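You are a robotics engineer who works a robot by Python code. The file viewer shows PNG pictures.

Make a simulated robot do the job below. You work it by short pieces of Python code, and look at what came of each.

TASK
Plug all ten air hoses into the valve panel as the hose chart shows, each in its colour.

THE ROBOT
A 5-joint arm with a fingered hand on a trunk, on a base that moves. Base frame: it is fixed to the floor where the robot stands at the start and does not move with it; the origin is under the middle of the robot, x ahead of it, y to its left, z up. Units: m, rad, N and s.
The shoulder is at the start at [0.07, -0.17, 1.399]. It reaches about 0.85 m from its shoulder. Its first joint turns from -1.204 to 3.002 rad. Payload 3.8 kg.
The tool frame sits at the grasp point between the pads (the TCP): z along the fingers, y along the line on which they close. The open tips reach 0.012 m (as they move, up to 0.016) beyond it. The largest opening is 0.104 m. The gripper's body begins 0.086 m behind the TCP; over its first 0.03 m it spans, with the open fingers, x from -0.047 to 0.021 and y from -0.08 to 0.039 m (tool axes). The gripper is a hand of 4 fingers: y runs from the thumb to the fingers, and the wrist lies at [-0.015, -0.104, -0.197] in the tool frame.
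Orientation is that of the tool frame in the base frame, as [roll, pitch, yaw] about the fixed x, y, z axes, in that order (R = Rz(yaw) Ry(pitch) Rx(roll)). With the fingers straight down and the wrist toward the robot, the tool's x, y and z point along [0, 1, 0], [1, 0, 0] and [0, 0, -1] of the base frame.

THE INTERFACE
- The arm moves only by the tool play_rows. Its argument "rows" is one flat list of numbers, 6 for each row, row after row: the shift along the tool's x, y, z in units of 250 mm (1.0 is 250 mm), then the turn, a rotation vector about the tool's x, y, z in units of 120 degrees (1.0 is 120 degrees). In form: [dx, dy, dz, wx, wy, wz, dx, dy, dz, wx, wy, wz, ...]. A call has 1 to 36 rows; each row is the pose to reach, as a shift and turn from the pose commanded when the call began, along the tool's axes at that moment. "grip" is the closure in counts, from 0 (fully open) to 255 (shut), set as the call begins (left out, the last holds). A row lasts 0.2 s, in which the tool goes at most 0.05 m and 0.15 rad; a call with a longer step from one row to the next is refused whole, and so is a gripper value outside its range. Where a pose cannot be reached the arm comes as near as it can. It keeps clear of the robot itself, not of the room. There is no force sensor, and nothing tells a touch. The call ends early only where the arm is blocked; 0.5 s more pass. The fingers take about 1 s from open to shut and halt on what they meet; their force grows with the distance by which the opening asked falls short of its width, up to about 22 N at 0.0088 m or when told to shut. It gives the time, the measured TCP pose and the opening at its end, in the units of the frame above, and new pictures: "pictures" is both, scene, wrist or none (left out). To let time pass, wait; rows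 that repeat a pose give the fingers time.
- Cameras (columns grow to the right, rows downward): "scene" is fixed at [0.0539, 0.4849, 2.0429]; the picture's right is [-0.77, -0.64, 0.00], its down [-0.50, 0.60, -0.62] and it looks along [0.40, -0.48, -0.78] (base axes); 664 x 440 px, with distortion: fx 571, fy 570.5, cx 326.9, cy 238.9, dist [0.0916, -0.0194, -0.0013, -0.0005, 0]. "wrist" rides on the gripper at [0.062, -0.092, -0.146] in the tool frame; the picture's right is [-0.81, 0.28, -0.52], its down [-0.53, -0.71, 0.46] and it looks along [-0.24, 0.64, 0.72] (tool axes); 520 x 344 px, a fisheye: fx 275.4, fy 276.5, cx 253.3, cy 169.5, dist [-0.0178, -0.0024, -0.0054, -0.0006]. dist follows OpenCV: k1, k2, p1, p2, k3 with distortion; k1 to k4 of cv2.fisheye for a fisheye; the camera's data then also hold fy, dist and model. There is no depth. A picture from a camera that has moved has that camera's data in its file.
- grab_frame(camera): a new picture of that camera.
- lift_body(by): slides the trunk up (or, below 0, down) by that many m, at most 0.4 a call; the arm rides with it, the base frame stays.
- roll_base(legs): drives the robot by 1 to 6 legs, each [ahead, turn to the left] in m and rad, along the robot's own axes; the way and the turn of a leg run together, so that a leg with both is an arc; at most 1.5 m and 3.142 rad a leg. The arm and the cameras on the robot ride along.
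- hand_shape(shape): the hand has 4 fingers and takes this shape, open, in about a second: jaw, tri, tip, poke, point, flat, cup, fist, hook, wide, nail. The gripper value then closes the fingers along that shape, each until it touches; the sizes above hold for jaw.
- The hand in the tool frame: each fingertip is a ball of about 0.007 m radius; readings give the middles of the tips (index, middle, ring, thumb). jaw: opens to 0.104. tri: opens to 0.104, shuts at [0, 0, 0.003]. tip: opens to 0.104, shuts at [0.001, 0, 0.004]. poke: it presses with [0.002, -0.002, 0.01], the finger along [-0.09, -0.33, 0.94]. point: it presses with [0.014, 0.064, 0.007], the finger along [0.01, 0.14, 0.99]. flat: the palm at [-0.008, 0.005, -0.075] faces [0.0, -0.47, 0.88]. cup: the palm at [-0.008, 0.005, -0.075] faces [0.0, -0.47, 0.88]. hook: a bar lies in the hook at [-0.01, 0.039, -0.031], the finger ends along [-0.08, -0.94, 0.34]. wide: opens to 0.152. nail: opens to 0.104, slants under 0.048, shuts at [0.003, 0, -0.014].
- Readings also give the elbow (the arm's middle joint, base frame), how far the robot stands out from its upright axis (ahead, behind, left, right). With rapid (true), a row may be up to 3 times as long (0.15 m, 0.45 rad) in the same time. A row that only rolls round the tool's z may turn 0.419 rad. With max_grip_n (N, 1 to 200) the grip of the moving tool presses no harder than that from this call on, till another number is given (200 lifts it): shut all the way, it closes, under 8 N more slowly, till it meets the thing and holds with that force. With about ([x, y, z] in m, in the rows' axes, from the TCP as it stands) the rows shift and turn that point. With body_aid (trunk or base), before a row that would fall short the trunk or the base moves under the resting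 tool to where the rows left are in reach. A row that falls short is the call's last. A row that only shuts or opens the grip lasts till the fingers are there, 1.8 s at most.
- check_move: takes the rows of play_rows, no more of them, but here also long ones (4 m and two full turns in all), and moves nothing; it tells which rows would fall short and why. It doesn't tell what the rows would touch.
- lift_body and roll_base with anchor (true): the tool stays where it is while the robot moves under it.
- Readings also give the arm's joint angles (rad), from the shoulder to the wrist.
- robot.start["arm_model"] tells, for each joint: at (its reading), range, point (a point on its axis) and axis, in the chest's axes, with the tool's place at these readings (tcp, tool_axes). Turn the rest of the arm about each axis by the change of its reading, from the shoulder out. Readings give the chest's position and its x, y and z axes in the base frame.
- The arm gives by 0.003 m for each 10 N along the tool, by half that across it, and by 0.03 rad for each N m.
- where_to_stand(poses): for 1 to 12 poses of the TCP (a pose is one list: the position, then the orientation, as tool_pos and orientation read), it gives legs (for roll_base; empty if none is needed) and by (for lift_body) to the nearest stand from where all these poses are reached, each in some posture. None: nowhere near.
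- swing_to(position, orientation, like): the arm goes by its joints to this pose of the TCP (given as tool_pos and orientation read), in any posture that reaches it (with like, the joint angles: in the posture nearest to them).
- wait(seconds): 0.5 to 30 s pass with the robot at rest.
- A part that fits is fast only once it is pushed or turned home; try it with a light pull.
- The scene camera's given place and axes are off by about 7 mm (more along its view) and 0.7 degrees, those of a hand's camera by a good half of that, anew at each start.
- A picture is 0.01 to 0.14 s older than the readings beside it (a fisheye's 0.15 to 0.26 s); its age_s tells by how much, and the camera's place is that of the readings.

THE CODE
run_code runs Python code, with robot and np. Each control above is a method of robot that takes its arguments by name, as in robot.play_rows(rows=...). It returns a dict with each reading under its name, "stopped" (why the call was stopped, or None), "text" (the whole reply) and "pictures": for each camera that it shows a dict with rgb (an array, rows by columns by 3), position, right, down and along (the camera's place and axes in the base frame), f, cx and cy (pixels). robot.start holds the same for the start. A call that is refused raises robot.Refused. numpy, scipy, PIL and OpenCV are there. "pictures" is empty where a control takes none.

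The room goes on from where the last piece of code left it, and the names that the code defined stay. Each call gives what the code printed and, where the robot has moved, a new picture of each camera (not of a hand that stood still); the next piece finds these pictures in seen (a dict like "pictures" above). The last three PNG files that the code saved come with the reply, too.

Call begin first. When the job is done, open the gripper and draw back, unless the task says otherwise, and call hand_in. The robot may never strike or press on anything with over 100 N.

Request:
begin()

```text
The code runs in /workdir/runs/start0.
clock: 0.0
tool_pos: [0.314, -0.3247, 0.9808]
orientation: [-3.142, 0.0, 1.571]
width: 0.1035
shape: jaw
fingertips: [[0.0066, 0.058, 0.0028], [-0.0111, 0.059, 0.0037], [-0.0281, 0.0589, 0.0008], [-0.0006, -0.0597, 0.0019]]
joint angles: [-0.925, 1.449, 0.0, 2.306, 0.0, -0.735, 1.449]
elbow: [0.0564, -0.5049, 1.3498]
trunk travel left (down, up): [-0.851, 0.089]
robot x, y, heading: [-0.0002, 0.0004, -0.002]
stands out: [0.39, 0.272, 0.309, 0.579]
chest position: [0.0002, -0.0018, 1.3991]
chest axes: [[1.0, 0.0, 0.0], [0.0, 1.0, 0.0003], [0.0, -0.0003, 1.0]]
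at 0 s; pictures: scene, wrist
```

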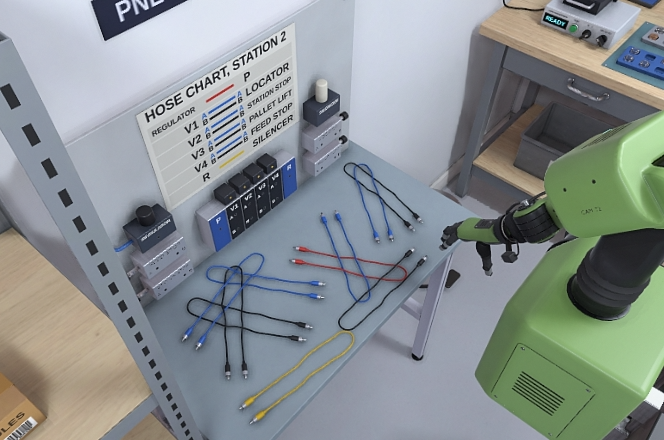

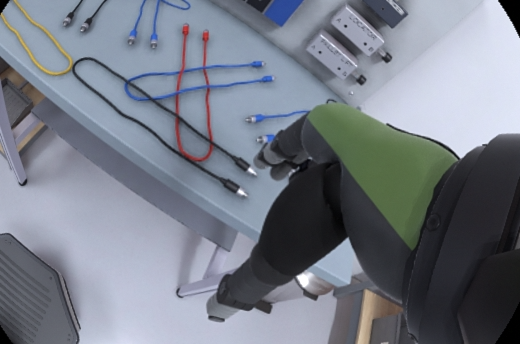

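```python
from PIL import Image
import json
s=robot.start
for k,v in s.items():
    if k!='pictures': print(k,v)
for c,p in s['pictures'].items():
    print(c,{k:v for k,v in p.items() if k!='rgb'})
im=Image.fromarray(s['pictures']['scene']['rgb'])
im.crop((100,20,380,310)).resize((1120,1160),Image.LANCZOS).save('a.png')
im.crop((160,140,460,440)).resize((1200,1200),Image.LANCZOS).save('b.png')
```

```text
stopped None
text clock: 0.0
tool_pos: [0.314, -0.3247, 0.9808]
orientation: [-3.142, 0.0, 1.571]
width: 0.1035
shape: jaw
fingertips: [[0.0066, 0.058, 0.0028], [-0.0111, 0.059, 0.0037], [-0.0281, 0.0589, 0.0008], [-0.0006, -0.0597, 0.0019]]
joint angles: [-0.925, 1.449, 0.0, 2.306, 0.0, -0.735, 1.449]
elbow: [0.0564, -0.5049, 1.3498]
trunk travel left (down, up): [-0.851, 0.089]
robot x, y, heading: [-0.0002, 0.0004, -0.002]
stands out: [0.39, 0.272, 0.309, 0.579]
chest position: [0.0002, -0.0018, 1.3991]
chest axes: [[1.0, 0.0, 0.0], [0.0, 1.0, 0.0003], [0.0, -0.0003, 1.0]]
clock 0.0
tool_pos [0.314, -0.3247, 0.9808]
orientation [-3.142, 0.0, 1.571]
width 0.1035
shape jaw
fingertips [[0.0066, 0.058, 0.0028], [-0.0111, 0.059, 0.0037], [-0.0281, 0.0589, 0.0008], [-0.0006, -0.0597, 0.0019]]
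joint angles [-0.925, 1.449, 0.0, 2.306, 0.0, -0.735, 1.449]
elbow [0.0564, -0.5049, 1.3498]
trunk travel left (down, up) [-0.851, 0.089]
robot x, y, heading [-0.0002, 0.0004, -0.002]
stands out [0.39, 0.272, 0.309, 0.579]
chest position [0.0002, -0.0018, 1.3991]
chest axes [[1.0, 0.0, 0.0], [0.0, 1.0, 0.0003], [0.0, -0.0003, 1.0]]
arm_model {'at': [-0.92485, 1.44793, 0.0, 2.30488, 0.0, -0.73409, 1.44793], 'range': [[-1.15192, 2.96706], [-0.40143, 2.56563], [0.0, 0.0], [0.03491, 2.51327], [0.0, 0.0], [-2.00713, 2.00713], [-3.00197, 3.00197]], 'point': [[0.07, -0.1001, 0.0001], [0.07, -0.1692, 0.0001], [0.06, -0.2703, -0.0074], [0.0546, -0.5062, -0.0485], [0.1109, -0.4677, -0.1153], [0.2097, -0.3396, -0.2201], [0.2428, -0.3396, -0.264]], 'axis': [[0.0, -1.0, 0.0003], [-0.6019, 0.0002, 0.7986], [0.0, 0.0, 0.0], [0.7925, -0.1223, 0.5974], [0.0, 0.0, 0.0], [0.7925, -0.1223, 0.5974], [0.6019, -0.0002, -0.7986]], 'slides': [False, False, False, False, False, False, False], 'tcp': [0.3141, -0.3247, -0.4173], 'tool_axes': [[0.0, 1.0, -0.0002], [1.0, 0.0, 0.0001], [0.0001, -0.0002, -1.0]]}
scene {'position': array([0.0539, 0.4849, 2.0429]), 'right': array([-0.7656, -0.6433,  0.    ]), 'down': array([-0.5025,  0.598 , -0.6244]), 'along': array([ 0.4017, -0.4781, -0.7811]), 'f': 571.0, 'cx': 326.9, 'cy': 238.9, 'fy': 570.5, 'dist': array([ 0.0916, -0.0194, -0.0013, -0.0005,  0.    ]), 'model': 'radial', 'age_s': 0.03}
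wrist {'position': array([ 0.2225, -0.2627,  1.1275]), 'right': array([ 0.2756, -0.8104,  0.5169]), 'down': array([-0.7136, -0.5328, -0.4549]), 'along': array([ 0.644 , -0.2434, -0.7252]), 'f': 275.4, 'cx': 253.3, 'cy': 169.5, 'fy': 276.5, 'dist': array([-0.0178, -0.0024, -0.0054, -0.0006]), 'model': 'fisheye', 'age_s': 0.23}
at 0 s; pictures: a.png, b.png
```

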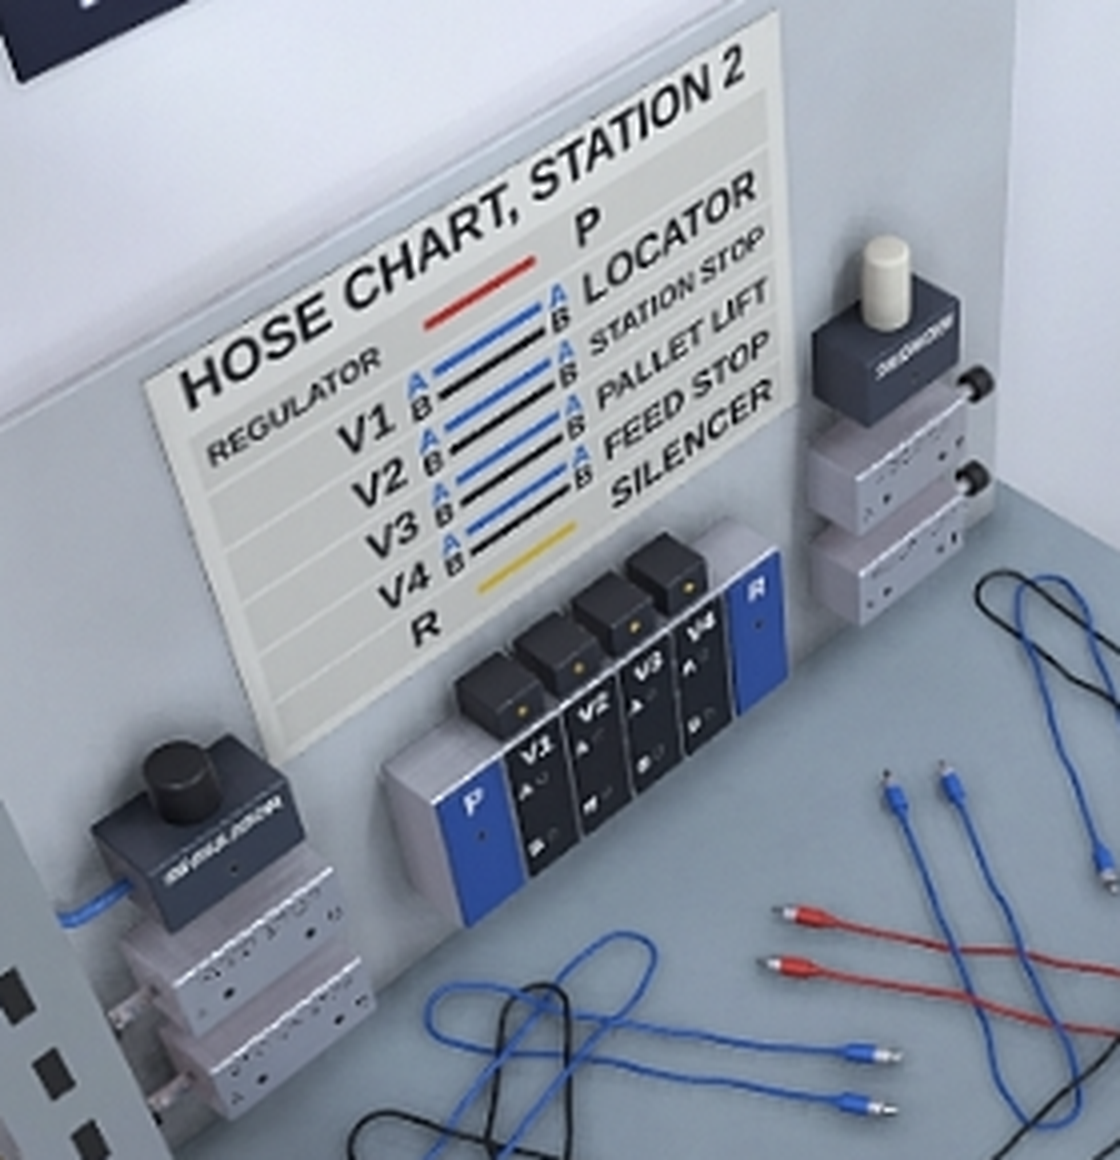

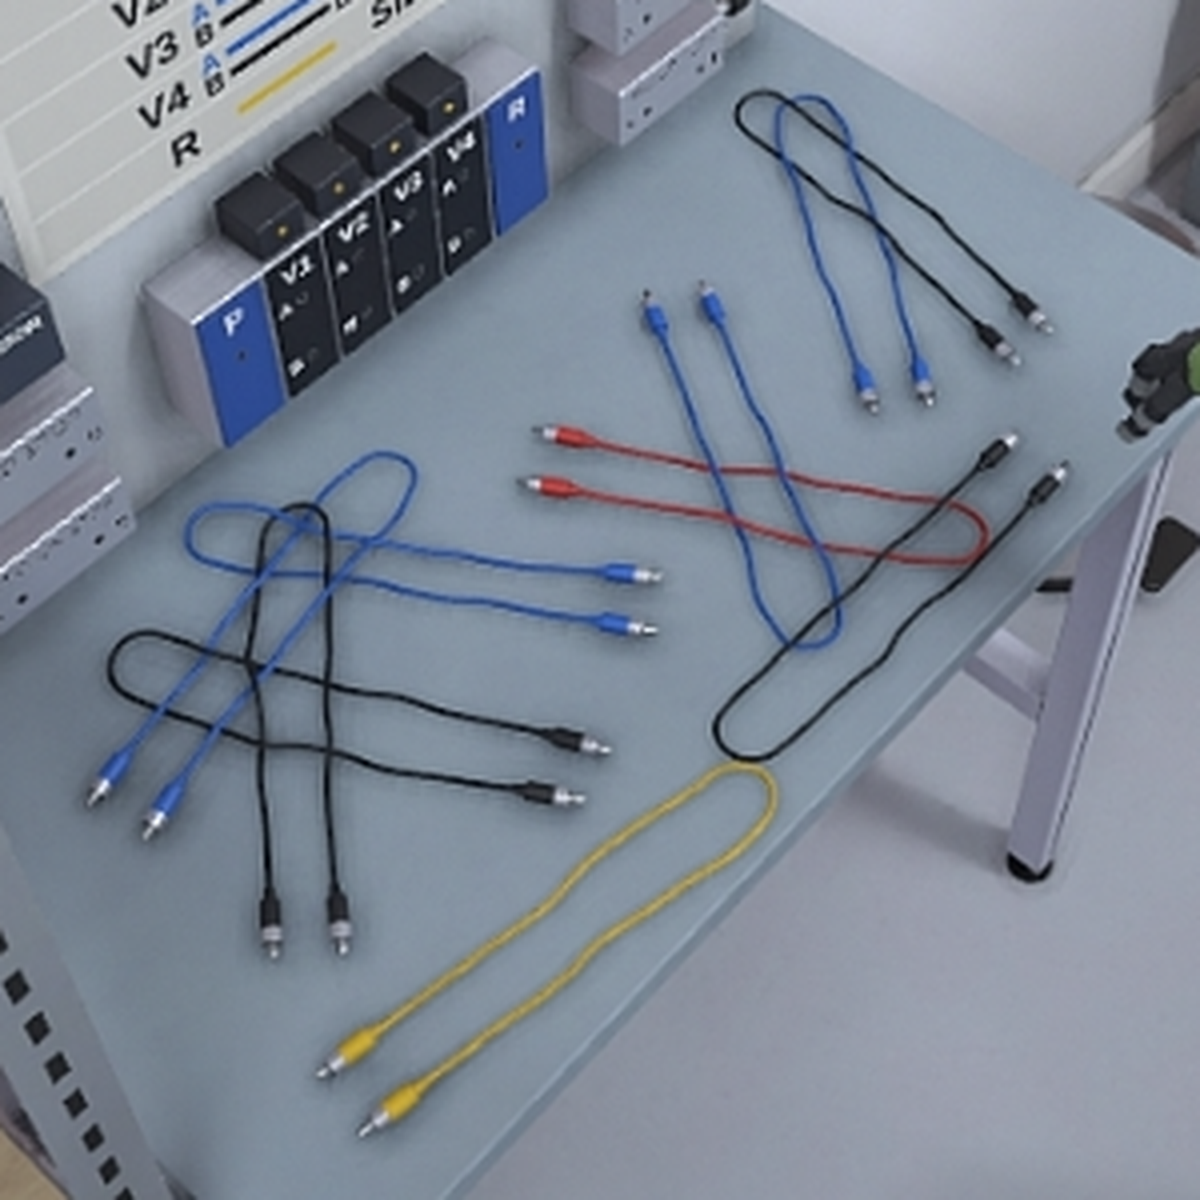

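```python
lib = r'''
import numpy as np, cv2
from PIL import Image, ImageDraw
from scipy.spatial.transform import Rotation as Ro
from scipy.optimize import least_squares
np.set_printoptions(precision=4,suppress=True,linewidth=160)
def Kof(p): return np.array([[p['f'],0,p['cx']],[0,p['fy'],p['cy']],[0,0,1.]])
def Rof(p):
    M=np.array([p['right'],p['down'],p['along']]).T
    u,s,vt=np.linalg.svd(M); return u@vt
def rayc(p,uv):
    uv=np.array(uv,float).reshape(-1,1,2)
    if p['model']=='fisheye':
        xd=(uv[:,0,0]-p['cx'])/p['f']; yd=(uv[:,0,1]-p['cy'])/p['fy']
        td=np.hypot(xd,yd)+1e-12; t=td.copy(); k=p['dist']
        for i in range(12):
            t=td/(1+k[0]*t**2+k[1]*t**4+k[2]*t**6+k[3]*t**8)
        d=np.c_[np.sin(t)*xd/td,np.sin(t)*yd/td,np.cos(t)]
    else:
        n=cv2.undistortPoints(uv,Kof(p),np.array(p['dist'])).reshape(-1,2)
        d=np.c_[n,np.ones(len(n))]; d/=np.linalg.norm(d,axis=1)[:,None]
    return d
def ray(p,uv):
    d=rayc(p,uv)@Rof(p).T
    return d[0] if np.ndim(uv)==1 else d
def projc(p,c):
    k=p['dist']
    if p['model']=='fisheye':
        r=np.hypot(c[:,0],c[:,1])+1e-12; t=np.arctan2(r,c[:,2])
        td=t*(1+k[0]*t**2+k[1]*t**4+k[2]*t**6+k[3]*t**8)
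        x=td*c[:,0]/r; y=td*c[:,1]/r
    else:
        a=c[:,0]/c[:,2]; b=c[:,1]/c[:,2]; r2=a*a+b*b
        s=1+k[0]*r2+k[1]*r2*r2+k[4]*r2**3
        x=a*s+2*k[2]*a*b+k[3]*(r2+2*a*a); y=b*s+k[2]*(r2+2*b*b)+2*k[3]*a*b
    return np.c_[p['f']*x+p['cx'],p['fy']*y+p['cy']]
def proj(p,X):
    X=np.array(X,float); c=(X.reshape(-1,3)-p['position'])@Rof(p)
    o=projc(p,c)
    return o[0] if X.ndim==1 else o
def onplane(p,uv,ax,val):
    d=ray(p,uv); o=np.array(p['position'])
    t=(val-o[ax])/d[...,ax]
    return o+d*np.array(t)[...,None]
def tri(obs):
    A=np.zeros((3,3)); b=np.zeros(3)
    for p,uv in obs:
        d=ray(p,uv); M=np.eye(3)-np.outer(d,d); A+=M; b+=M@p['position']
    X=np.linalg.solve(A,b)
    return X,[np.round(proj(p,X)-np.array(uv),1) for p,uv in obs]
def crop(p,box,s,name=None,grid=20,marks=(),gamma=1.0):
    rgb=p['rgb'] if isinstance(p,dict) else p
    if gamma!=1: rgb=(255*(rgb/255.)**gamma).astype(np.uint8)
    x0,y0,x1,y1=[int(v) for v in box]
    im=Image.fromarray(rgb).crop((x0,y0,x1,y1)).resize((int((x1-x0)*s),int((y1-y0)*s)),Image.BICUBIC)
    d=ImageDraw.Draw(im)
    if grid:
        for x in range(-(-x0//grid)*grid,x1,grid):
            X=(x+.5-x0)*s; d.line([X,0,X,8],fill='yellow'); d.text((X+2,8),str(x),fill='yellow')
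        for y in range(-(-y0//grid)*grid,y1,grid):
            Y=(y+.5-y0)*s; d.line([0,Y,8,Y],fill='yellow'); d.text((10,Y-4),str(y),fill='yellow')
    for m in marks:
        X=(m[0]+.5-x0)*s; Y=(m[1]+.5-y0)*s; c=m[2] if len(m)>2 else 'lime'
        d.line([X-4,Y,X+4,Y],fill=c); d.line([X,Y-4,X,Y+4],fill=c)
    if name: im.save(name)
    return im
'''
open('lib.py','w').write(lib); exec(lib)
S0=robot.start['pictures']['scene']; W0=robot.start['pictures']['wrist']
crop(W0,(0,0,420,230),3,'a.png')
for a,b in [((294.5,248.5),(185.5,25)),((291,260.5),(205.5,31)),((413,249),(255,174)),((425.5,257),(245,195)),((324,283.5),(130,44)),((323.5,297),(154,48))]:
    print(tri([(S0,a),(W0,b)]))
```

```text
(array([ 0.6846, -0.1376,  0.8671]), [array([0.4, 7.9]), array([10.1, -3.8])])
(array([ 0.7104, -0.1498,  0.8348]), [array([ 0.2, -4.6]), array([-5.9,  1.6])])
(array([ 0.4716, -0.3652,  0.8446]), [array([-0.1,  1.2]), array([ 2.2, -0.6])])
(array([ 0.43  , -0.3617,  0.8476]), [array([0.1, 1.5]), array([ 2.8, -1. ])])
(array([ 0.5521, -0.1052,  0.869 ]), [array([2.2, 8.3]), array([12. , -6.6])])
(array([ 0.5711, -0.1149,  0.8363]), [array([-0.7, -4.5]), array([-6.3,  2.8])])
at 0 s; pictures: a.png
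```

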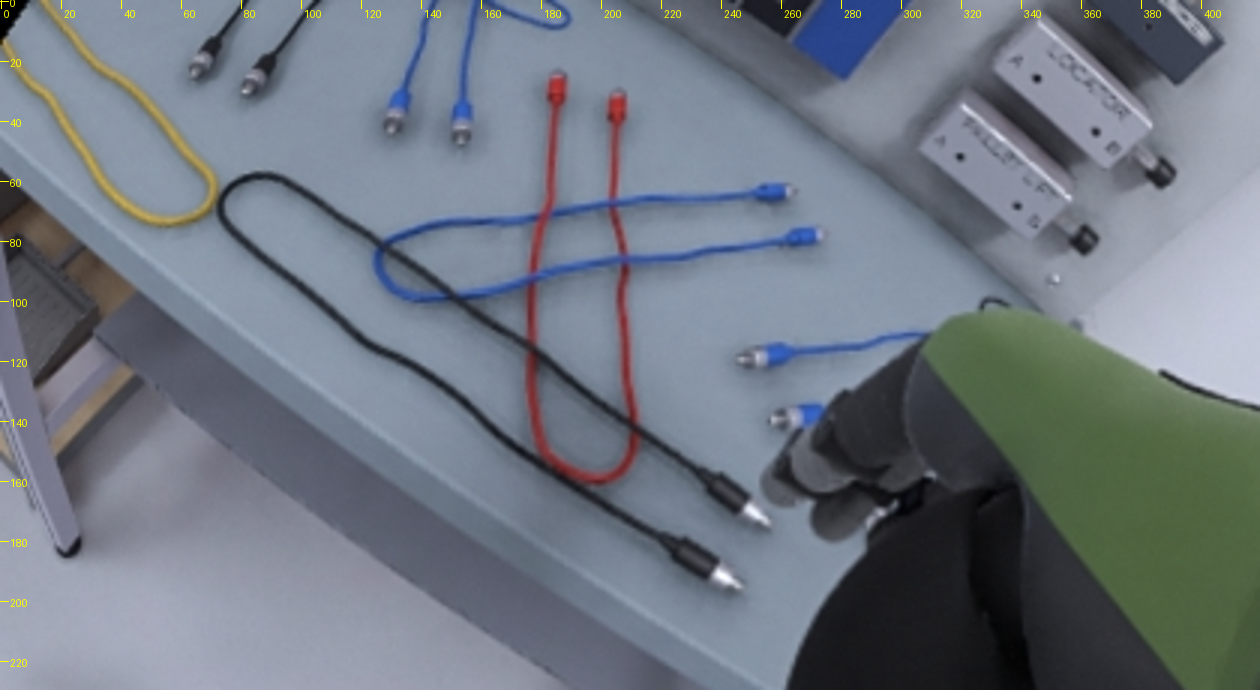

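```python
lib2=r'''
def ortho(p,z,xr,yr,res=0.001,name=None,step=0.05):
    xs=np.arange(xr[1],xr[0],-res); ys=np.arange(yr[1],yr[0],-res)
    X,Y=np.meshgrid(xs,ys,indexing='ij')
    uv=proj(p,np.c_[X.ravel(),Y.ravel(),np.full(X.size,z)]).astype(np.float32).reshape(*X.shape,2)
    im=Image.fromarray(cv2.remap(p['rgb'],uv[...,0],uv[...,1],cv2.INTER_CUBIC))
    d=ImageDraw.Draw(im)
    for x in np.arange(np.ceil(xr[0]/step)*step,xr[1],step):
        v=(xr[1]-x)/res; d.line([0,v,10,v],fill='yellow'); d.text((12,v-5),'%.3f'%x,fill='yellow')
    for y in np.arange(np.ceil(yr[0]/step)*step,yr[1],step):
        u=(yr[1]-y)/res; d.line([u,0,u,10],fill='yellow'); d.text((u-10,12),'%.3f'%y,fill='yellow')
    if name: im.save(name)
    return im
AM=robot.start['arm_model']
JI=[0,1,3,5,6]
_at=np.array(AM['at']); _pt=np.array(AM['point']); _ax=np.array(AM['axis']); RNG=np.array(AM['range'])
_tcp=np.array(AM['tcp']); _ta=np.array(AM['tool_axes']).T
def fk(q,full=False):
    R=np.eye(3); t=np.zeros(3); pts=[]
    for i in JI:
        a=_ax[i]/np.linalg.norm(_ax[i]); Ri=Ro.from_rotvec(a*(q[i]-_at[i])).as_matrix()
        pts.append(R@_pt[i]+t)
        t=t+R@(_pt[i]-Ri@_pt[i]); R=R@Ri
    if full: return R@_tcp+t,R@_ta,pts
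    return R@_tcp+t,R@_ta
def rpy2R(o): return Ro.from_euler('xyz',o).as_matrix()
def R2rpy(R): return Ro.from_matrix(R).as_euler('xyz')
'''
open('lib2.py','w').write(lib2); exec(lib2)
ortho(S0,0.84,(0.25,1.0),(-0.7,0.5),0.001,'a.png')
print(tri([(S0,(321.5,144)),(W0,(345.3,25.5))]), tri([(S0,(321.5,167.5)),(W0,(319.7,51.7))]))
print(tri([(S0,(344,116)),(W0,(386,57))]), tri([(S0,(343.5,139.5)),(W0,(361,79))]))
print(tri([(S0,(284.5,199)),(W0,(281,26))]), tri([(S0,(297,189)),(W0,(281,26))]))
```

```text
(array([ 0.8039, -0.3819,  1.0078]), [array([-0.8,  1.4]), array([2.1, 0.2])]) (array([ 0.8039, -0.3816,  0.9216]), [array([-0.7,  1.4]), array([1.9, 0.1])])
(array([ 0.8256, -0.5027,  1.0149]), [array([-1. ,  1.2]), array([1.8, 0.4])]) (array([ 0.8241, -0.5023,  0.9308]), [array([-0.8,  1.2]), array([1.7, 0.3])])
(array([ 0.8333, -0.2678,  0.8907]), [array([ 1.5, -4.5]), array([-5.7,  0.4])]) (array([ 0.8049, -0.2806,  0.9143]), [array([-0.6,  1.8]), array([ 2.3, -0.2])])
at 0 s; pictures: a.png
```

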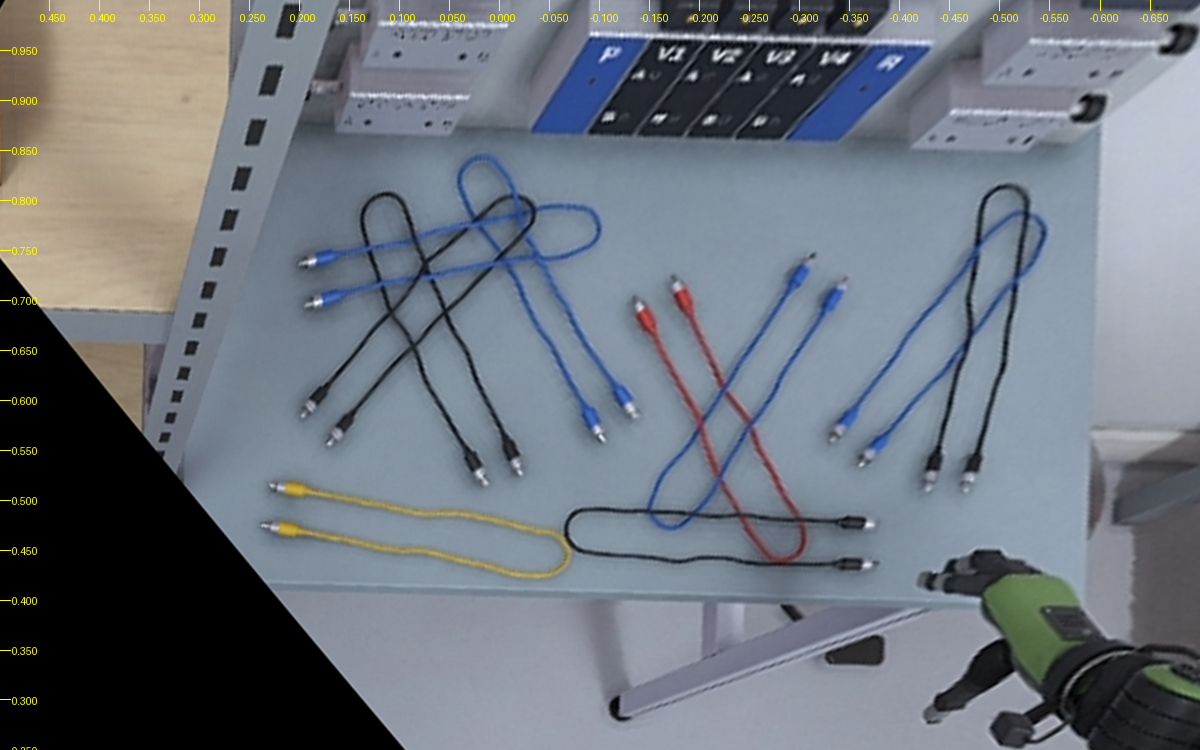

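```python
import time
lib3=r'''
def Rz(a): return Ro.from_rotvec([0,0,a]).as_matrix()
def Ry(a): return Ro.from_rotvec([0,a,0]).as_matrix()
def Rx(a): return Ro.from_rotvec([a,0,0]).as_matrix()
R0=np.array([[1,0,0],[0,-1,0],[0,0,-1.]])
def Rgrasp(head,tilt,roll=0):
    # plug points along heading (tool +x side); tilt>0: fingers lean toward the plug tip; roll about plug axis
    return Rz(head)@Rx(roll)@Ry(-tilt)@R0
def q7(x): 
    q=np.zeros(7); q[JI]=x[:5]; return q
LO=RNG[JI,0]; HI=RNG[JI,1]
def fkw(x,base):
    p,R=fk(q7(x)); B=Rz(base[2])
    return B@p+np.array([base[0],base[1],x[5]]),B@R
AX7=_ta.T@(_ax[6]/np.linalg.norm(_ax[6]))
_,_,_P=fk(_at,True)
WT=_ta.T@(_pt[5]-_tcp)
'''
open('lib3.py','w').write(lib3); exec(lib3)
print(AX7,WT,_ta.T@(_pt[6]-_tcp))
for q in [np.zeros(7),np.array([0,0,0,np.pi/2,0,0,0])]:
    p,R,pts=fk(q,True); print(p,'\n',R,'\n',np.array(pts))
```

```text
[-0.      0.6018  0.7986] [-0.0149 -0.1044 -0.1972] [-0.0149 -0.0713 -0.1533]
[ 0.0346 -0.1546 -0.8433] 
 [[ 0.0001  0.7986 -0.6019]
 [ 1.     -0.0003 -0.0001]
 [-0.0003 -0.6019 -0.7986]] 
 [[ 0.07   -0.1001  0.0001]
 [ 0.07   -0.1692  0.0001]
 [ 0.0996 -0.1693 -0.3394]
 [ 0.0699 -0.1694 -0.6229]
 [ 0.0699 -0.1695 -0.6779]]
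[ 0.6034 -0.1544 -0.4045] 
 [[-0.0001  0.6019  0.7986]
 [ 1.      0.0002 -0.0001]
 [-0.0002  0.7986 -0.6019]] 
 [[ 0.07   -0.1001  0.0001]
 [ 0.07   -0.1692  0.0001]
 [ 0.0996 -0.1693 -0.3394]
 [ 0.3831 -0.1693 -0.3691]
 [ 0.4381 -0.1694 -0.3691]]
at 0 s; pictures: none, as the robot has not moved
```

```python
ims=[]
for sh in ['tip','nail','tri']:
    r=robot.hand_shape(shape=sh)
    for g in [0,128,170,200,220,235,255]:
        r=robot.play_rows(rows=[0]*6*3,grip=g,pictures='both')
        print(sh,g,r['width'],r['fingertips'],r['clock'])
        if g in(170,220): ims.append(crop(r['pictures']['wrist'],(160,90,400,344),1.7,grid=0))
print(r['text'])
def tile(ims,n,name):
    w=max(i.width for i in ims); h=max(i.height for i in ims)
    o=Image.new('RGB',(w*n,h*(-(-len(ims)//n))))
    for k,i in enumerate(ims): o.paste(i,((k%n)*w,(k//n)*h))
    o.save(name)
tile([ims[i] for i in (0,2,4,1,3,5)],3,'a.png')
```

```text
tip 0 0.1039 [[0.0003, 0.0581, 0.0024], [-0.0093, -0.0035, -0.047], [-0.0241, -0.0072, -0.0554], [-0.0007, -0.0601, 0.0022]] 1.6
tip 128 0.0511 [[0.0001, 0.0322, 0.004], [-0.0093, -0.0035, -0.047], [-0.0245, -0.0073, -0.0562], [-0.0005, -0.0344, 0.0039]] 3.5
tip 170 0.0345 [[-0.0003, 0.024, 0.0044], [-0.009, -0.0037, -0.0472], [-0.024, -0.0064, -0.0546], [0.0005, -0.0253, 0.0028]] 5.0
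tip 200 0.0232 [[0.0004, 0.0185, 0.0042], [-0.009, -0.0037, -0.0472], [-0.0253, -0.0073, -0.057], [-0.0002, -0.0197, 0.0029]] 6.5
tip 220 0.0133 [[0.0016, 0.0146, 0.0043], [-0.009, -0.0037, -0.0472], [-0.0244, -0.0069, -0.0558], [0.0002, -0.0152, 0.0022]] 8.1
tip 235 0.0084 [[0.0005, 0.01, 0.0042], [-0.009, -0.0037, -0.0472], [-0.0248, -0.0071, -0.0564], [-0.0005, -0.0103, 0.0031]] 9.5
tip 255 0.0001 [[0.0017, 0.0033, 0.0041], [-0.009, -0.004, -0.0518], [-0.0257, -0.0066, -0.0599], [-0.0016, -0.0043, 0.0028]] 10.8
nail 0 0.1041 [[-0.0004, 0.0584, 0.0021], [-0.0095, -0.0039, -0.0476], [-0.025, -0.007, -0.0554], [-0.0003, -0.061, 0.001]] 12.6
nail 128 0.0521 [[0.0003, 0.0325, -0.0109], [-0.0095, -0.0039, -0.0476], [-0.025, -0.007, -0.0554], [0.0001, -0.0327, -0.012]] 14.2
nail 170 0.0345 [[0.0019, 0.0247, -0.0139], [-0.0101, -0.0037, -0.0478], [-0.0255, -0.0067, -0.0546], [0.0019, -0.0249, -0.0155]] 15.8
nail 200 0.0212 [[0.0029, 0.0181, -0.0129], [-0.0101, -0.0037, -0.0478], [-0.0255, -0.0067, -0.0546], [0.0026, -0.0192, -0.0144]] 17.4
nail 220 0.0136 [[0.0035, 0.0151, -0.0127], [-0.0101, -0.0037, -0.0478], [-0.0255, -0.0067, -0.0546], [0.0029, -0.0152, -0.0152]] 18.8
nail 235 0.0077 [[0.0029, 0.0107, -0.0141], [-0.0083, -0.0038, -0.0471], [-0.0246, -0.0076, -0.0559], [0.0015, -0.0124, -0.0151]] 20.2
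nail 255 0.0 [[0.0045, 0.0041, -0.0148], [-0.0085, -0.0044, -0.0522], [-0.0248, -0.0071, -0.0594], [0.0022, -0.0061, -0.0152]] 21.5
tri 0 0.0985 [[0.0078, 0.0575, 0.0039], [-0.008, 0.0588, 0.0042], [-0.0253, -0.0071, -0.0548], [0.0, -0.0592, 0.0013]] 23.3
tri 128 0.0513 [[0.0088, 0.0323, 0.0042], [-0.0089, 0.0324, 0.0043], [-0.0253, -0.0071, -0.0548], [0.0002, -0.0334, 0.0027]] 25.1
tri 170 0.0333 [[0.0088, 0.0236, 0.0043], [-0.009, 0.024, 0.0042], [-0.0246, -0.0072, -0.0556], [0.0005, -0.0245, 0.0032]] 26.6
tri 200 0.0224 [[0.0098, 0.0182, 0.0041], [-0.0087, 0.0182, 0.0047], [-0.0246, -0.0072, -0.0556], [0.001, -0.018, 0.0024]] 27.8
tri 220 0.0138 [[0.0084, 0.0142, 0.004], [-0.0084, 0.0144, 0.004], [-0.0251, -0.0066, -0.0544], [0.0002, -0.0145, 0.0032]] 29.5
tri 235 0.0087 [[0.0078, 0.0107, 0.0037], [-0.009, 0.0109, 0.0042], [-0.0251, -0.0066, -0.0544], [0.0005, -0.0117, 0.0033]] 30.4
tri 255 0.0001 [[0.0095, -0.0001, 0.0018], [-0.0101, -0.0057, -0.0019], [-0.0255, -0.0077, -0.0601], [0.0013, 0.0107, -0.0043]] 31.7
clock: 31.7
tool_pos: [0.3139, -0.3247, 0.9808]
orientation: [-3.142, 0.0, 1.571]
width: 0.0001
shape: tri
fingertips: [[0.0095, -0.0001, 0.0018], [-0.0101, -0.0057, -0.0019], [-0.0255, -0.0077, -0.0601], [0.0013, 0.0107, -0.0043]]
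joint angles: [-0.925, 1.449, 0.0, 2.306, 0.0, -0.735, 1.449]
elbow: [0.0564, -0.5049, 1.3498]
joints allow a turn about the tool's z of: [0.0, 0.0]
trunk travel left (down, up): [-0.851, 0.089]
robot x, y, heading: [-0.0002, 0.0004, -0.002]
stands out: [0.356, 0.272, 0.309, 0.579]
chest position: [0.0002, -0.0018, 1.3991]
chest axes: [[1.0, 0.0, 0.0], [0.0, 1.0, 0.0003], [0.0, -0.0003, 1.0]]
at 32 s; pictures: scene, wrist, a.png
```

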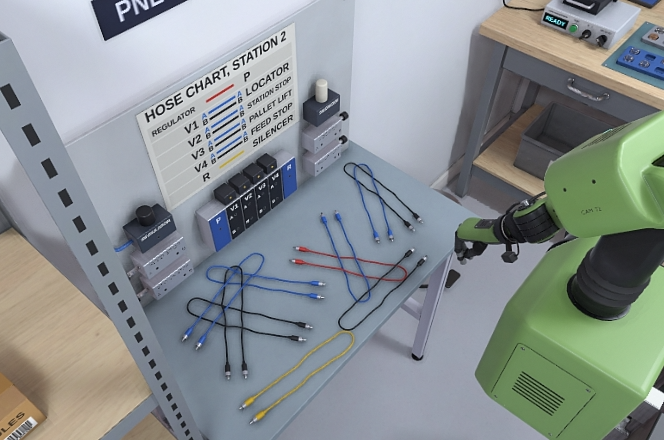

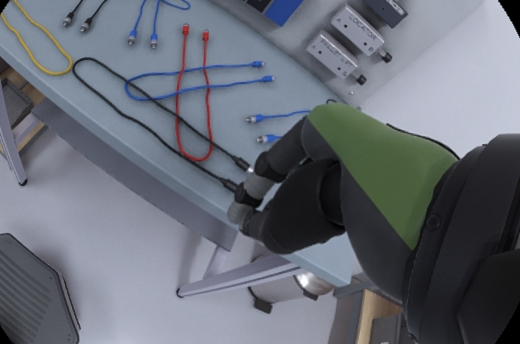

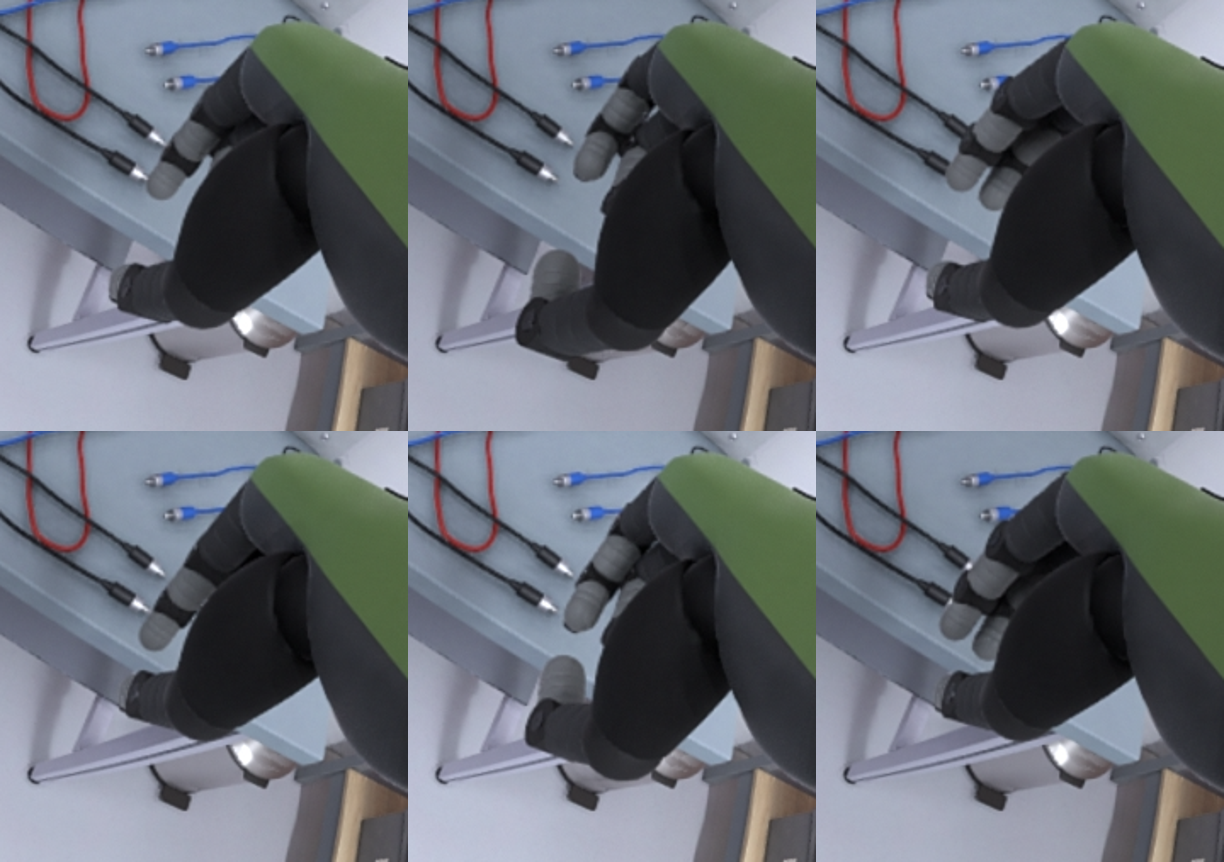

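```python
r=robot.hand_shape(shape='tip')
S=seen['scene']
mk=[]
for z,c in [(0.0,'red'),(0.2,'orange'),(0.4,'cyan')]:
    for x in np.linspace(-.272,.272,9):
        for y in (-.309,.309): mk.append((*proj(S,[x,y,z]),c))
    for y in np.linspace(-.309,.309,9):
        for x in (-.272,.272): mk.append((*proj(S,[x,y,z]),c))
crop(S,(380,90,664,440),3,'a.png',marks=mk)
print(onplane(S,(417,358),2,0), tri([(S0,(417,357)),(W0,(180,294))]))
print(onplane(W0,(23,183),2,0))
crop(S,(0,20,260,440),2.5,'b.png')
```

```text
[ 0.4512 -0.5353  0.    ] (array([ 0.4434, -0.5388, -0.0011]), [array([2.1, 1.7]), array([ 0.9, -2.2])])
[0.4592 0.2782 0.    ]
at 33 s; pictures: scene, wrist, a.png, b.png
```

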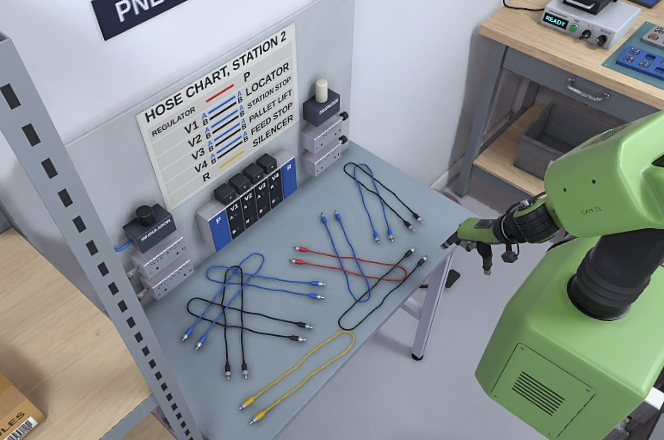

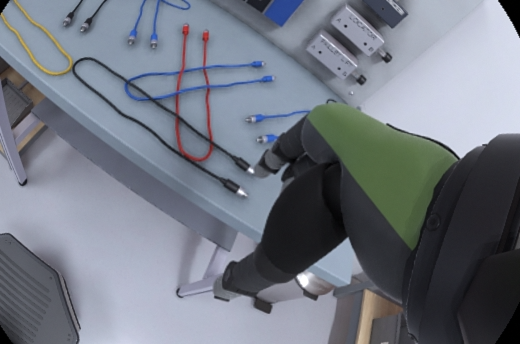

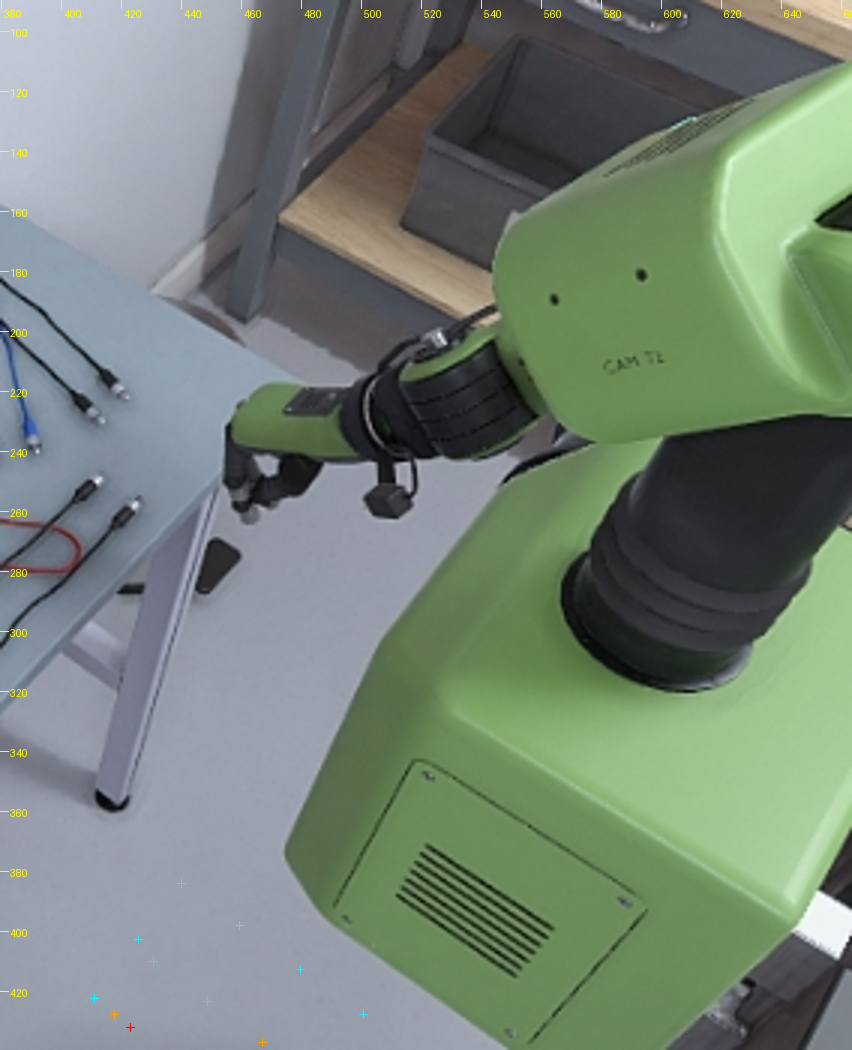

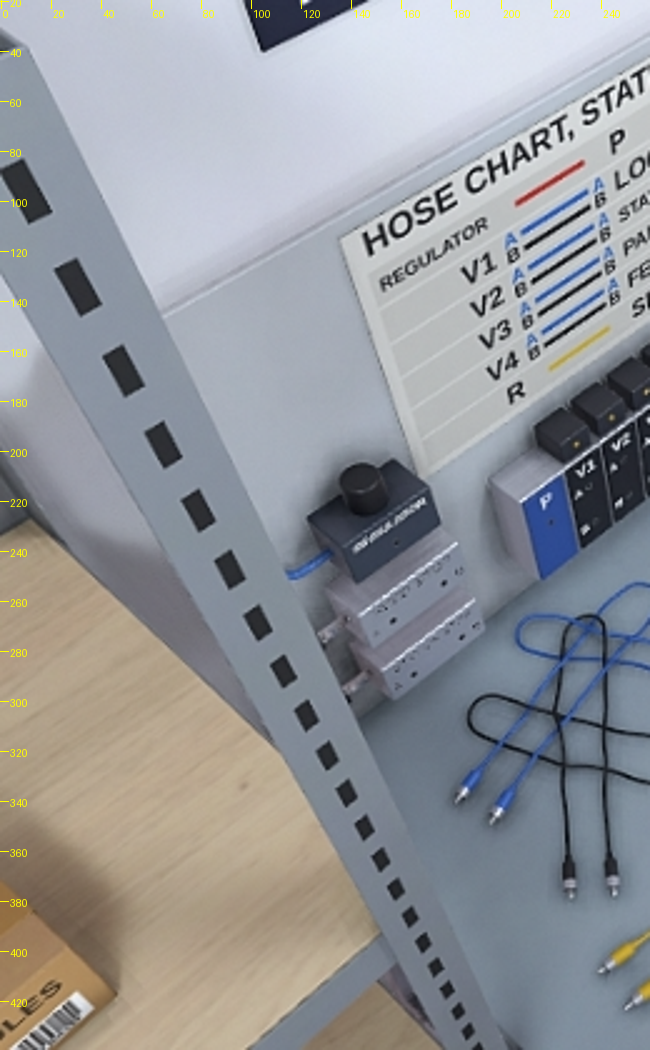

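```python
print(onplane(S,(597,293),0,0),onplane(S,(597,293),1,0))
lib4=r'''
SH=np.array([0.07,-0.1692,0.0001])
def ik_all(p,R,base):
    """analytic: list of (q5,h) that reach pose exactly with trunk height h free"""
    B=Rz(base[2]); W=B.T@(p+R@WT-np.array([base[0],base[1],0])); Rb=B.T@R; a=Rb@AX7
    hs=np.linspace(0.95,1.49,109); out=[]
    for sg in (1,-1):
        def f(h,full=False):
            d=W[None,:]-SH-np.c_[0*h,0*h,h]
            L=np.linalg.norm(d,axis=1)
            n=np.cross(d,a); n/=np.linalg.norm(n,axis=1)[:,None]+1e-12; n*=sg   # elbow axis
            j=np.cross(n,[0,1,0.]); j/=np.linalg.norm(j,axis=1)[:,None]+1e-12
            return d,L,n,j
        d,L,n,j=f(hs)
        for s2 in (1,-1):
            jj=j*s2; u=np.cross(jj,n)   # at zero: j=+x, n=-y, u=-z
            l1=np.hypot(.0296,.3395); l2=np.hypot(.0297,.2835)
            c=(l1*l1+L*L-l2*l2)/(2*l1*L); ok=np.abs(c)<1
            ang=np.arctan2((d*jj).sum(1),(d*u).sum(1))-(np.arctan2(.0296,.3395)+np.arccos(np.clip(c,-1,1)))
            for k in range(len(hs)-1):
                if ok[k] and ok[k+1] and ang[k]*ang[k+1]<=0 and abs(ang[k]-ang[k+1])<1:
                    q1=np.arctan2(jj[k,2],jj[k,0]); 
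                    q2=np.arctan2(-u[k,1],-n[k,1])
                    q4=np.pi-np.arccos(np.clip((l1*l1+l2*l2-L[k]**2)/(2*l1*l2),-1,1))+np.arctan2(.0296,.3395)+np.arctan2(.0297,.2835)
                    q6=np.arctan2(a@jj[k],a@u[k])-q4; q6=(q6+np.pi)%(2*np.pi)-np.pi
                    x=np.array([q1,q2,q4,q6,0,hs[k]])
                    _,Rr=fk(q7(x)); rv=Ro.from_matrix(Rr.T@Rb).as_rotvec(); x[4]=rv@AX7
                    if np.all(x[:5]>LO) and np.all(x[:5]<HI): out.append(x)
    return out
'''
open('lib4.py','w').write(lib4); exec(lib4)
print(ik_all(np.array(r['tool_pos']),rpy2R(r['orientation']),(0,0,0)))
for base in [(0,0,0),(0.08,0,0),(0.05,0,-0.4),(0.05,0,0.4),(0.08,0.2,0),(0.08,0.2,-.4)]:
    print('base',base)
    for y in (0.15,-0.1,-0.25,-0.45):
        o=[]
        for roll in range(-90,91,3):
            for x in ik_all(np.array([0.78,y,0.95]),Rgrasp(0,np.radians(30),np.radians(roll)),base): o.append((roll,np.round(x,2).tolist()))
        print(' y',y,len(o),o[::max(1,len(o)//3)])
```

```text
[  0.     -50.7377 -57.5915] [0.0534 0.     1.4784]
[array([-0.9246,  1.4574,  2.3133, -0.7424,  1.4574,  1.395 ])]
base (0, 0, 0)
 y 0.15 0 []
 y -0.1 0 []
 y -0.25 1 [(36, [1.45, 0.16, 0.59, -1.62, 1.73, 1.04])]
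 y -0.45 0 []
base (0.08, 0, 0)
 y 0.15 1 [(63, [0.86, -0.38, 0.59, -0.98, 2.22, 1.36])]
 y -0.1 0 []
 y -0.25 1 [(33, [0.78, 0.14, 0.56, -0.93, 1.8, 1.46])]
 y -0.45 8 [(15, [0.92, 0.46, 1.06, -1.49, 1.51, 1.2]), (18, [1.17, 0.47, 1.04, -1.7, 1.43, 1.08]), (21, [1.3, 0.47, 0.94, -1.76, 1.4, 1.03]), (27, [1.53, 0.47, 0.7, -1.76, 1.39, 0.97])]
base (0.05, 0, -0.4)
 y 0.15 0 []
 y -0.1 0 []
 y -0.25 0 []
 y -0.45 0 []
base (0.05, 0, 0.4)
 y 0.15 0 []
 y -0.1 10 [(30, [0.52, 0.33, 1.16, -1.34, 2.15, 1.4]), (60, [-0.92, 2.45, 1.51, 0.25, -1.41, 1.18]), (69, [-0.73, 2.37, 1.51, 0.41, -1.4, 1.1]), (78, [-0.52, 2.34, 1.44, 0.64, -1.3, 1.0])]
 y -0.25 17 [(12, [0.81, 0.68, 1.53, -1.99, 1.78, 1.11]), (54, [-1.08, 2.21, 1.26, 0.35, -1.71, 1.25]), (69, [-0.85, 2.08, 1.22, 0.63, -1.71, 1.17]), (84, [-0.61, 2.01, 1.12, 0.93, -1.58, 1.06])]
 y -0.45 20 [(-9, [0.74, 1.02, 1.34, -1.68, 1.54, 1.06]), (0, [1.04, 0.99, 1.21, -1.77, 1.39, 1.0]), (9, [1.25, 0.97, 1.05, -1.8, 1.33, 0.96]), (39, [1.81, 0.97, 0.35, -1.69, 1.31, 0.96])]
base (0.08, 0.2, 0)
 y 0.15 1 [(48, [0.73, -0.12, 0.69, -1.0, 1.99, 1.44])]
 y -0.1 2 [(27, [0.95, 0.26, 1.32, -1.83, 1.68, 1.15]), (27, [0.73, 0.23, 1.16, -1.46, 1.73, 1.3])]
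 y -0.25 8 [(15, [0.92, 0.46, 1.06, -1.49, 1.51, 1.2]), (18, [1.17, 0.47, 1.04, -1.7, 1.43, 1.08]), (21, [1.3, 0.47, 0.94, -1.76, 1.4, 1.03]), (27, [1.53, 0.47, 0.7, -1.76, 1.39, 0.97])]
 y -0.45 0 []
base (0.08, 0.2, -0.4)
 y 0.15 0 []
 y -0.1 3 [(36, [1.54, -0.19, 0.53, -1.64, 1.67, 1.01]), (39, [1.18, -0.18, 0.67, -1.45, 1.65, 1.19]), (39, [1.14, -0.17, 0.51, -1.24, 1.64, 1.26])]
 y -0.25 0 []
 y -0.45 0 []
at 33 s; pictures: none, as the robot has not moved
```

```python
import matplotlib
matplotlib.use('Agg')
import matplotlib.pyplot as plt
t0=time.time()
bxy=(0.05,-0.05)
fig,axs=plt.subplots(2,4,figsize=(16,9))
for ax,pos in zip(axs[0],[(0.6,0.18),(0.55,-0.05),(0.68,-0.15),(0.55,-0.4)]):
    P=[]
    for phi in range(-180,180,10):
        for psi in range(-90,121,4):
            for x in ik_all(np.array([*pos,0.85]),Rgrasp(np.radians(phi),np.radians(30)),(*bxy,np.radians(psi))):
                if x[5]>1.05: P.append((phi,psi,x[5],x[1]))
    P=np.array(P); sc=ax.scatter(P[:,0],P[:,1],c=P[:,2],vmin=1.05,vmax=1.49,s=14); ax.set_title('pick %s: phi vs psi'%(pos,)); ax.grid()
for ax,y in zip(axs[1],(0.15,-0.1,-0.25,-0.45)):
    P=[]
    for roll in range(-30,91,3):
        for psi in range(-60,121,3):
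            for x in ik_all(np.array([0.78,y,0.95]),Rgrasp(0,np.radians(30),np.radians(roll)),(*bxy,np.radians(psi))):
                if x[5]>1.05: P.append((roll,psi,x[5],x[1]))
    P=np.array(P).reshape(-1,4); sc=ax.scatter(P[:,0],P[:,1],c=P[:,2],vmin=1.05,vmax=1.49,s=14); ax.set_title('ins y=%s roll vs psi'%y); ax.grid()
plt.colorbar(sc); plt.tight_layout(); plt.savefig('a.png',dpi=80); print(time.time()-t0)
```

```text
Traceback (most recent call last):
  File "code8", line 2, in <module>
    import matplotlib
ModuleNotFoundError: No module named 'matplotlib'
at 33 s; pictures: none, as the robot has not moved
```

```python
def scat(P,xr,yr,title,xs=30,ys=30,W=380,H=380):
    im=Image.new('RGB',(W,H),'white'); d=ImageDraw.Draw(im)
    fx=lambda x:25+(x-xr[0])/(xr[1]-xr[0])*(W-30); fy=lambda y:H-15-(y-yr[0])/(yr[1]-yr[0])*(H-30)
    for x in range(xr[0],xr[1]+1,xs): d.line([fx(x),15,fx(x),H-15],fill='#ddd'); d.text((fx(x)-8,H-12),str(x),fill='black')
    for y in range(yr[0],yr[1]+1,ys): d.line([25,fy(y),W,fy(y)],fill='#ddd'); d.text((0,fy(y)-5),str(y),fill='black')
    for p in P:
        t=np.clip((p[2]-1.05)/.44,0,1); d.ellipse([fx(p[0])-2,fy(p[1])-2,fx(p[0])+2,fy(p[1])+2],fill=(int(255*t),int(160*(1-abs(2*t-1))),int(255*(1-t))))
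    d.text((30,0),title,fill='black'); return im
t0=time.time()
bxy=(0.05,-0.05); ims=[]
for pos in [(0.6,0.18),(0.55,-0.05),(0.68,-0.15),(0.55,-0.4)]:
    P=[]
    for phi in range(-180,180,10):
        for psi in range(-90,121,4):
            for x in ik_all(np.array([*pos,0.85]),Rgrasp(np.radians(phi),np.radians(30)),(*bxy,np.radians(psi))):
                if x[5]>1.05: P.append((phi,psi,x[5],x[1]))
    ims.append(scat(P,(-180,180),(-90,120),'pick %s: phi vs psi'%(pos,),xs=60))
for y in (0.15,-0.1,-0.25,-0.45):
    P=[]
    for roll in range(-30,91,3):
        for psi in range(-60,121,3):
            for x in ik_all(np.array([0.78,y,0.95]),Rgrasp(0,np.radians(30),np.radians(roll)),(*bxy,np.radians(psi))):
                if x[5]>1.05: P.append((roll,psi,x[5],x[1]))
    ims.append(scat(P,(-30,90),(-90,120),'ins y=%s roll vs psi'%y))
tile(ims,4,'a.png'); print(time.time()-t0)
```

```text
29.742522954940796
at 33 s; pictures: a.png
```

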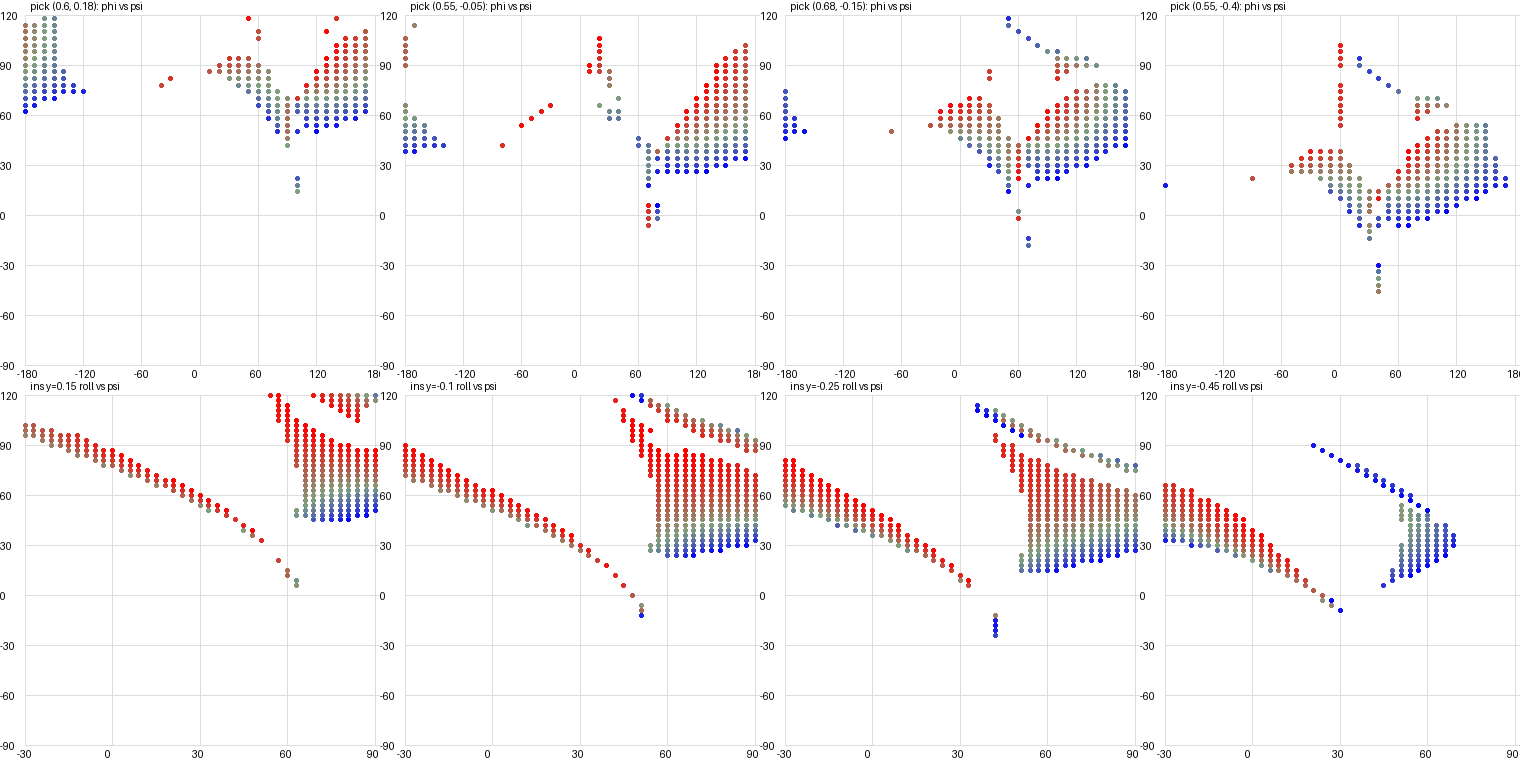

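```python
lib5=r'''
LOG=globals().get('LOG',[]); VIEWS=globals().get('VIEWS',[])
class G: pass
g=globals().get('gg') or G(); gg=g
def upd(r):
    g.r=r; g.p=np.array(r['tool_pos']); g.R=rpy2R(r['orientation']); g.q=np.array(r['joint angles'])
    g.base=np.array(r['robot x, y, heading']); g.chest=np.array(r['chest position']); g.cax=np.array(r['chest axes']).T
    g.x=np.r_[g.q[JI],g.chest[2]]
    LOG.append({k:v for k,v in r.items() if k not in('pictures','text')})
    if r.get('stopped'): print('STOPPED:',r['stopped'])
    return r
def st(): print('p',g.p,'rpy',np.degrees(R2rpy(g.R)).round(1),'x',g.x,'base',g.base,'w',g.r['width'])
def snap(cam='wrist'):
    r=robot.grab_frame(camera=cam); p=r['pictures'][cam]
    p['tp']=g.p.copy(); p['tR']=g.R.copy()
    if cam=='wrist': VIEWS.append(p)
    return p
def tile(ims,n,name):
    w=max(i.width for i in ims); h=max(i.height for i in ims)
    o=Image.new('RGB',(w*n,h*(-(-len(ims)//n))))
    for k,i in enumerate(ims): o.paste(i,((k%n)*w,(k//n)*h))
    o.save(name)
'''
open('lib5.py','w').write(lib5); exec(lib5)
upd(robot.lift_body(by=0.06)); st()
w1=snap(); 
upd(robot.roll_base(legs=[[0,0.35]])); st(); w2=snap()
upd(robot.roll_base(legs=[[0,0.35]])); st(); w3=snap()
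print(g.r['text'])
print(robot.grab_frame(camera='wrist')['text'])
```

```text
p [ 0.3146 -0.3256  1.0399] rpy [180.   0.  90.] x [-0.925   1.447   2.306  -0.735   1.447   1.4571] base [-0.0002  0.0004 -0.002 ] w 0.0968
p [ 0.4064 -0.1971  1.0419] rpy [-179.9    0.1  110. ] x [-0.925   1.45    2.307  -0.738   1.45    1.4571] base [-0.001  -0.0014  0.353 ] w 0.0968
p [ 0.4492 -0.0468  1.0419] rpy [180.    0.  130.1] x [-0.925   1.449   2.307  -0.737   1.449   1.4585] base [-0.0013  0.0016  0.698 ] w 0.0968
clock: 40.1
tool_pos: [0.4492, -0.0468, 1.0419]
orientation: [3.141, 0.0, 2.27]
width: 0.0968
shape: tip
fingertips: [[0.0001, 0.0569, 0.0027], [-0.0085, -0.0033, -0.0466], [-0.025, -0.0074, -0.0553], [0.0004, -0.0601, 0.0002]]
joint angles: [-0.925, 1.449, 0.0, 2.307, 0.0, -0.737, 1.449]
elbow: [0.368, -0.3543, 1.4095]
trunk travel left (down, up): [-0.91, 0.03]
robot x, y, heading: [-0.0013, 0.0016, 0.698]
stands out: [0.381, 0.272, 0.309, 0.579]
chest position: [0.0008, -0.001, 1.4585]
chest axes: [[0.7653, 0.6437, -0.0004], [-0.6437, 0.7653, 0.0001], [0.0004, 0.0002, 1.0]]
taken
at 40 s; pictures: scene, wrist
```

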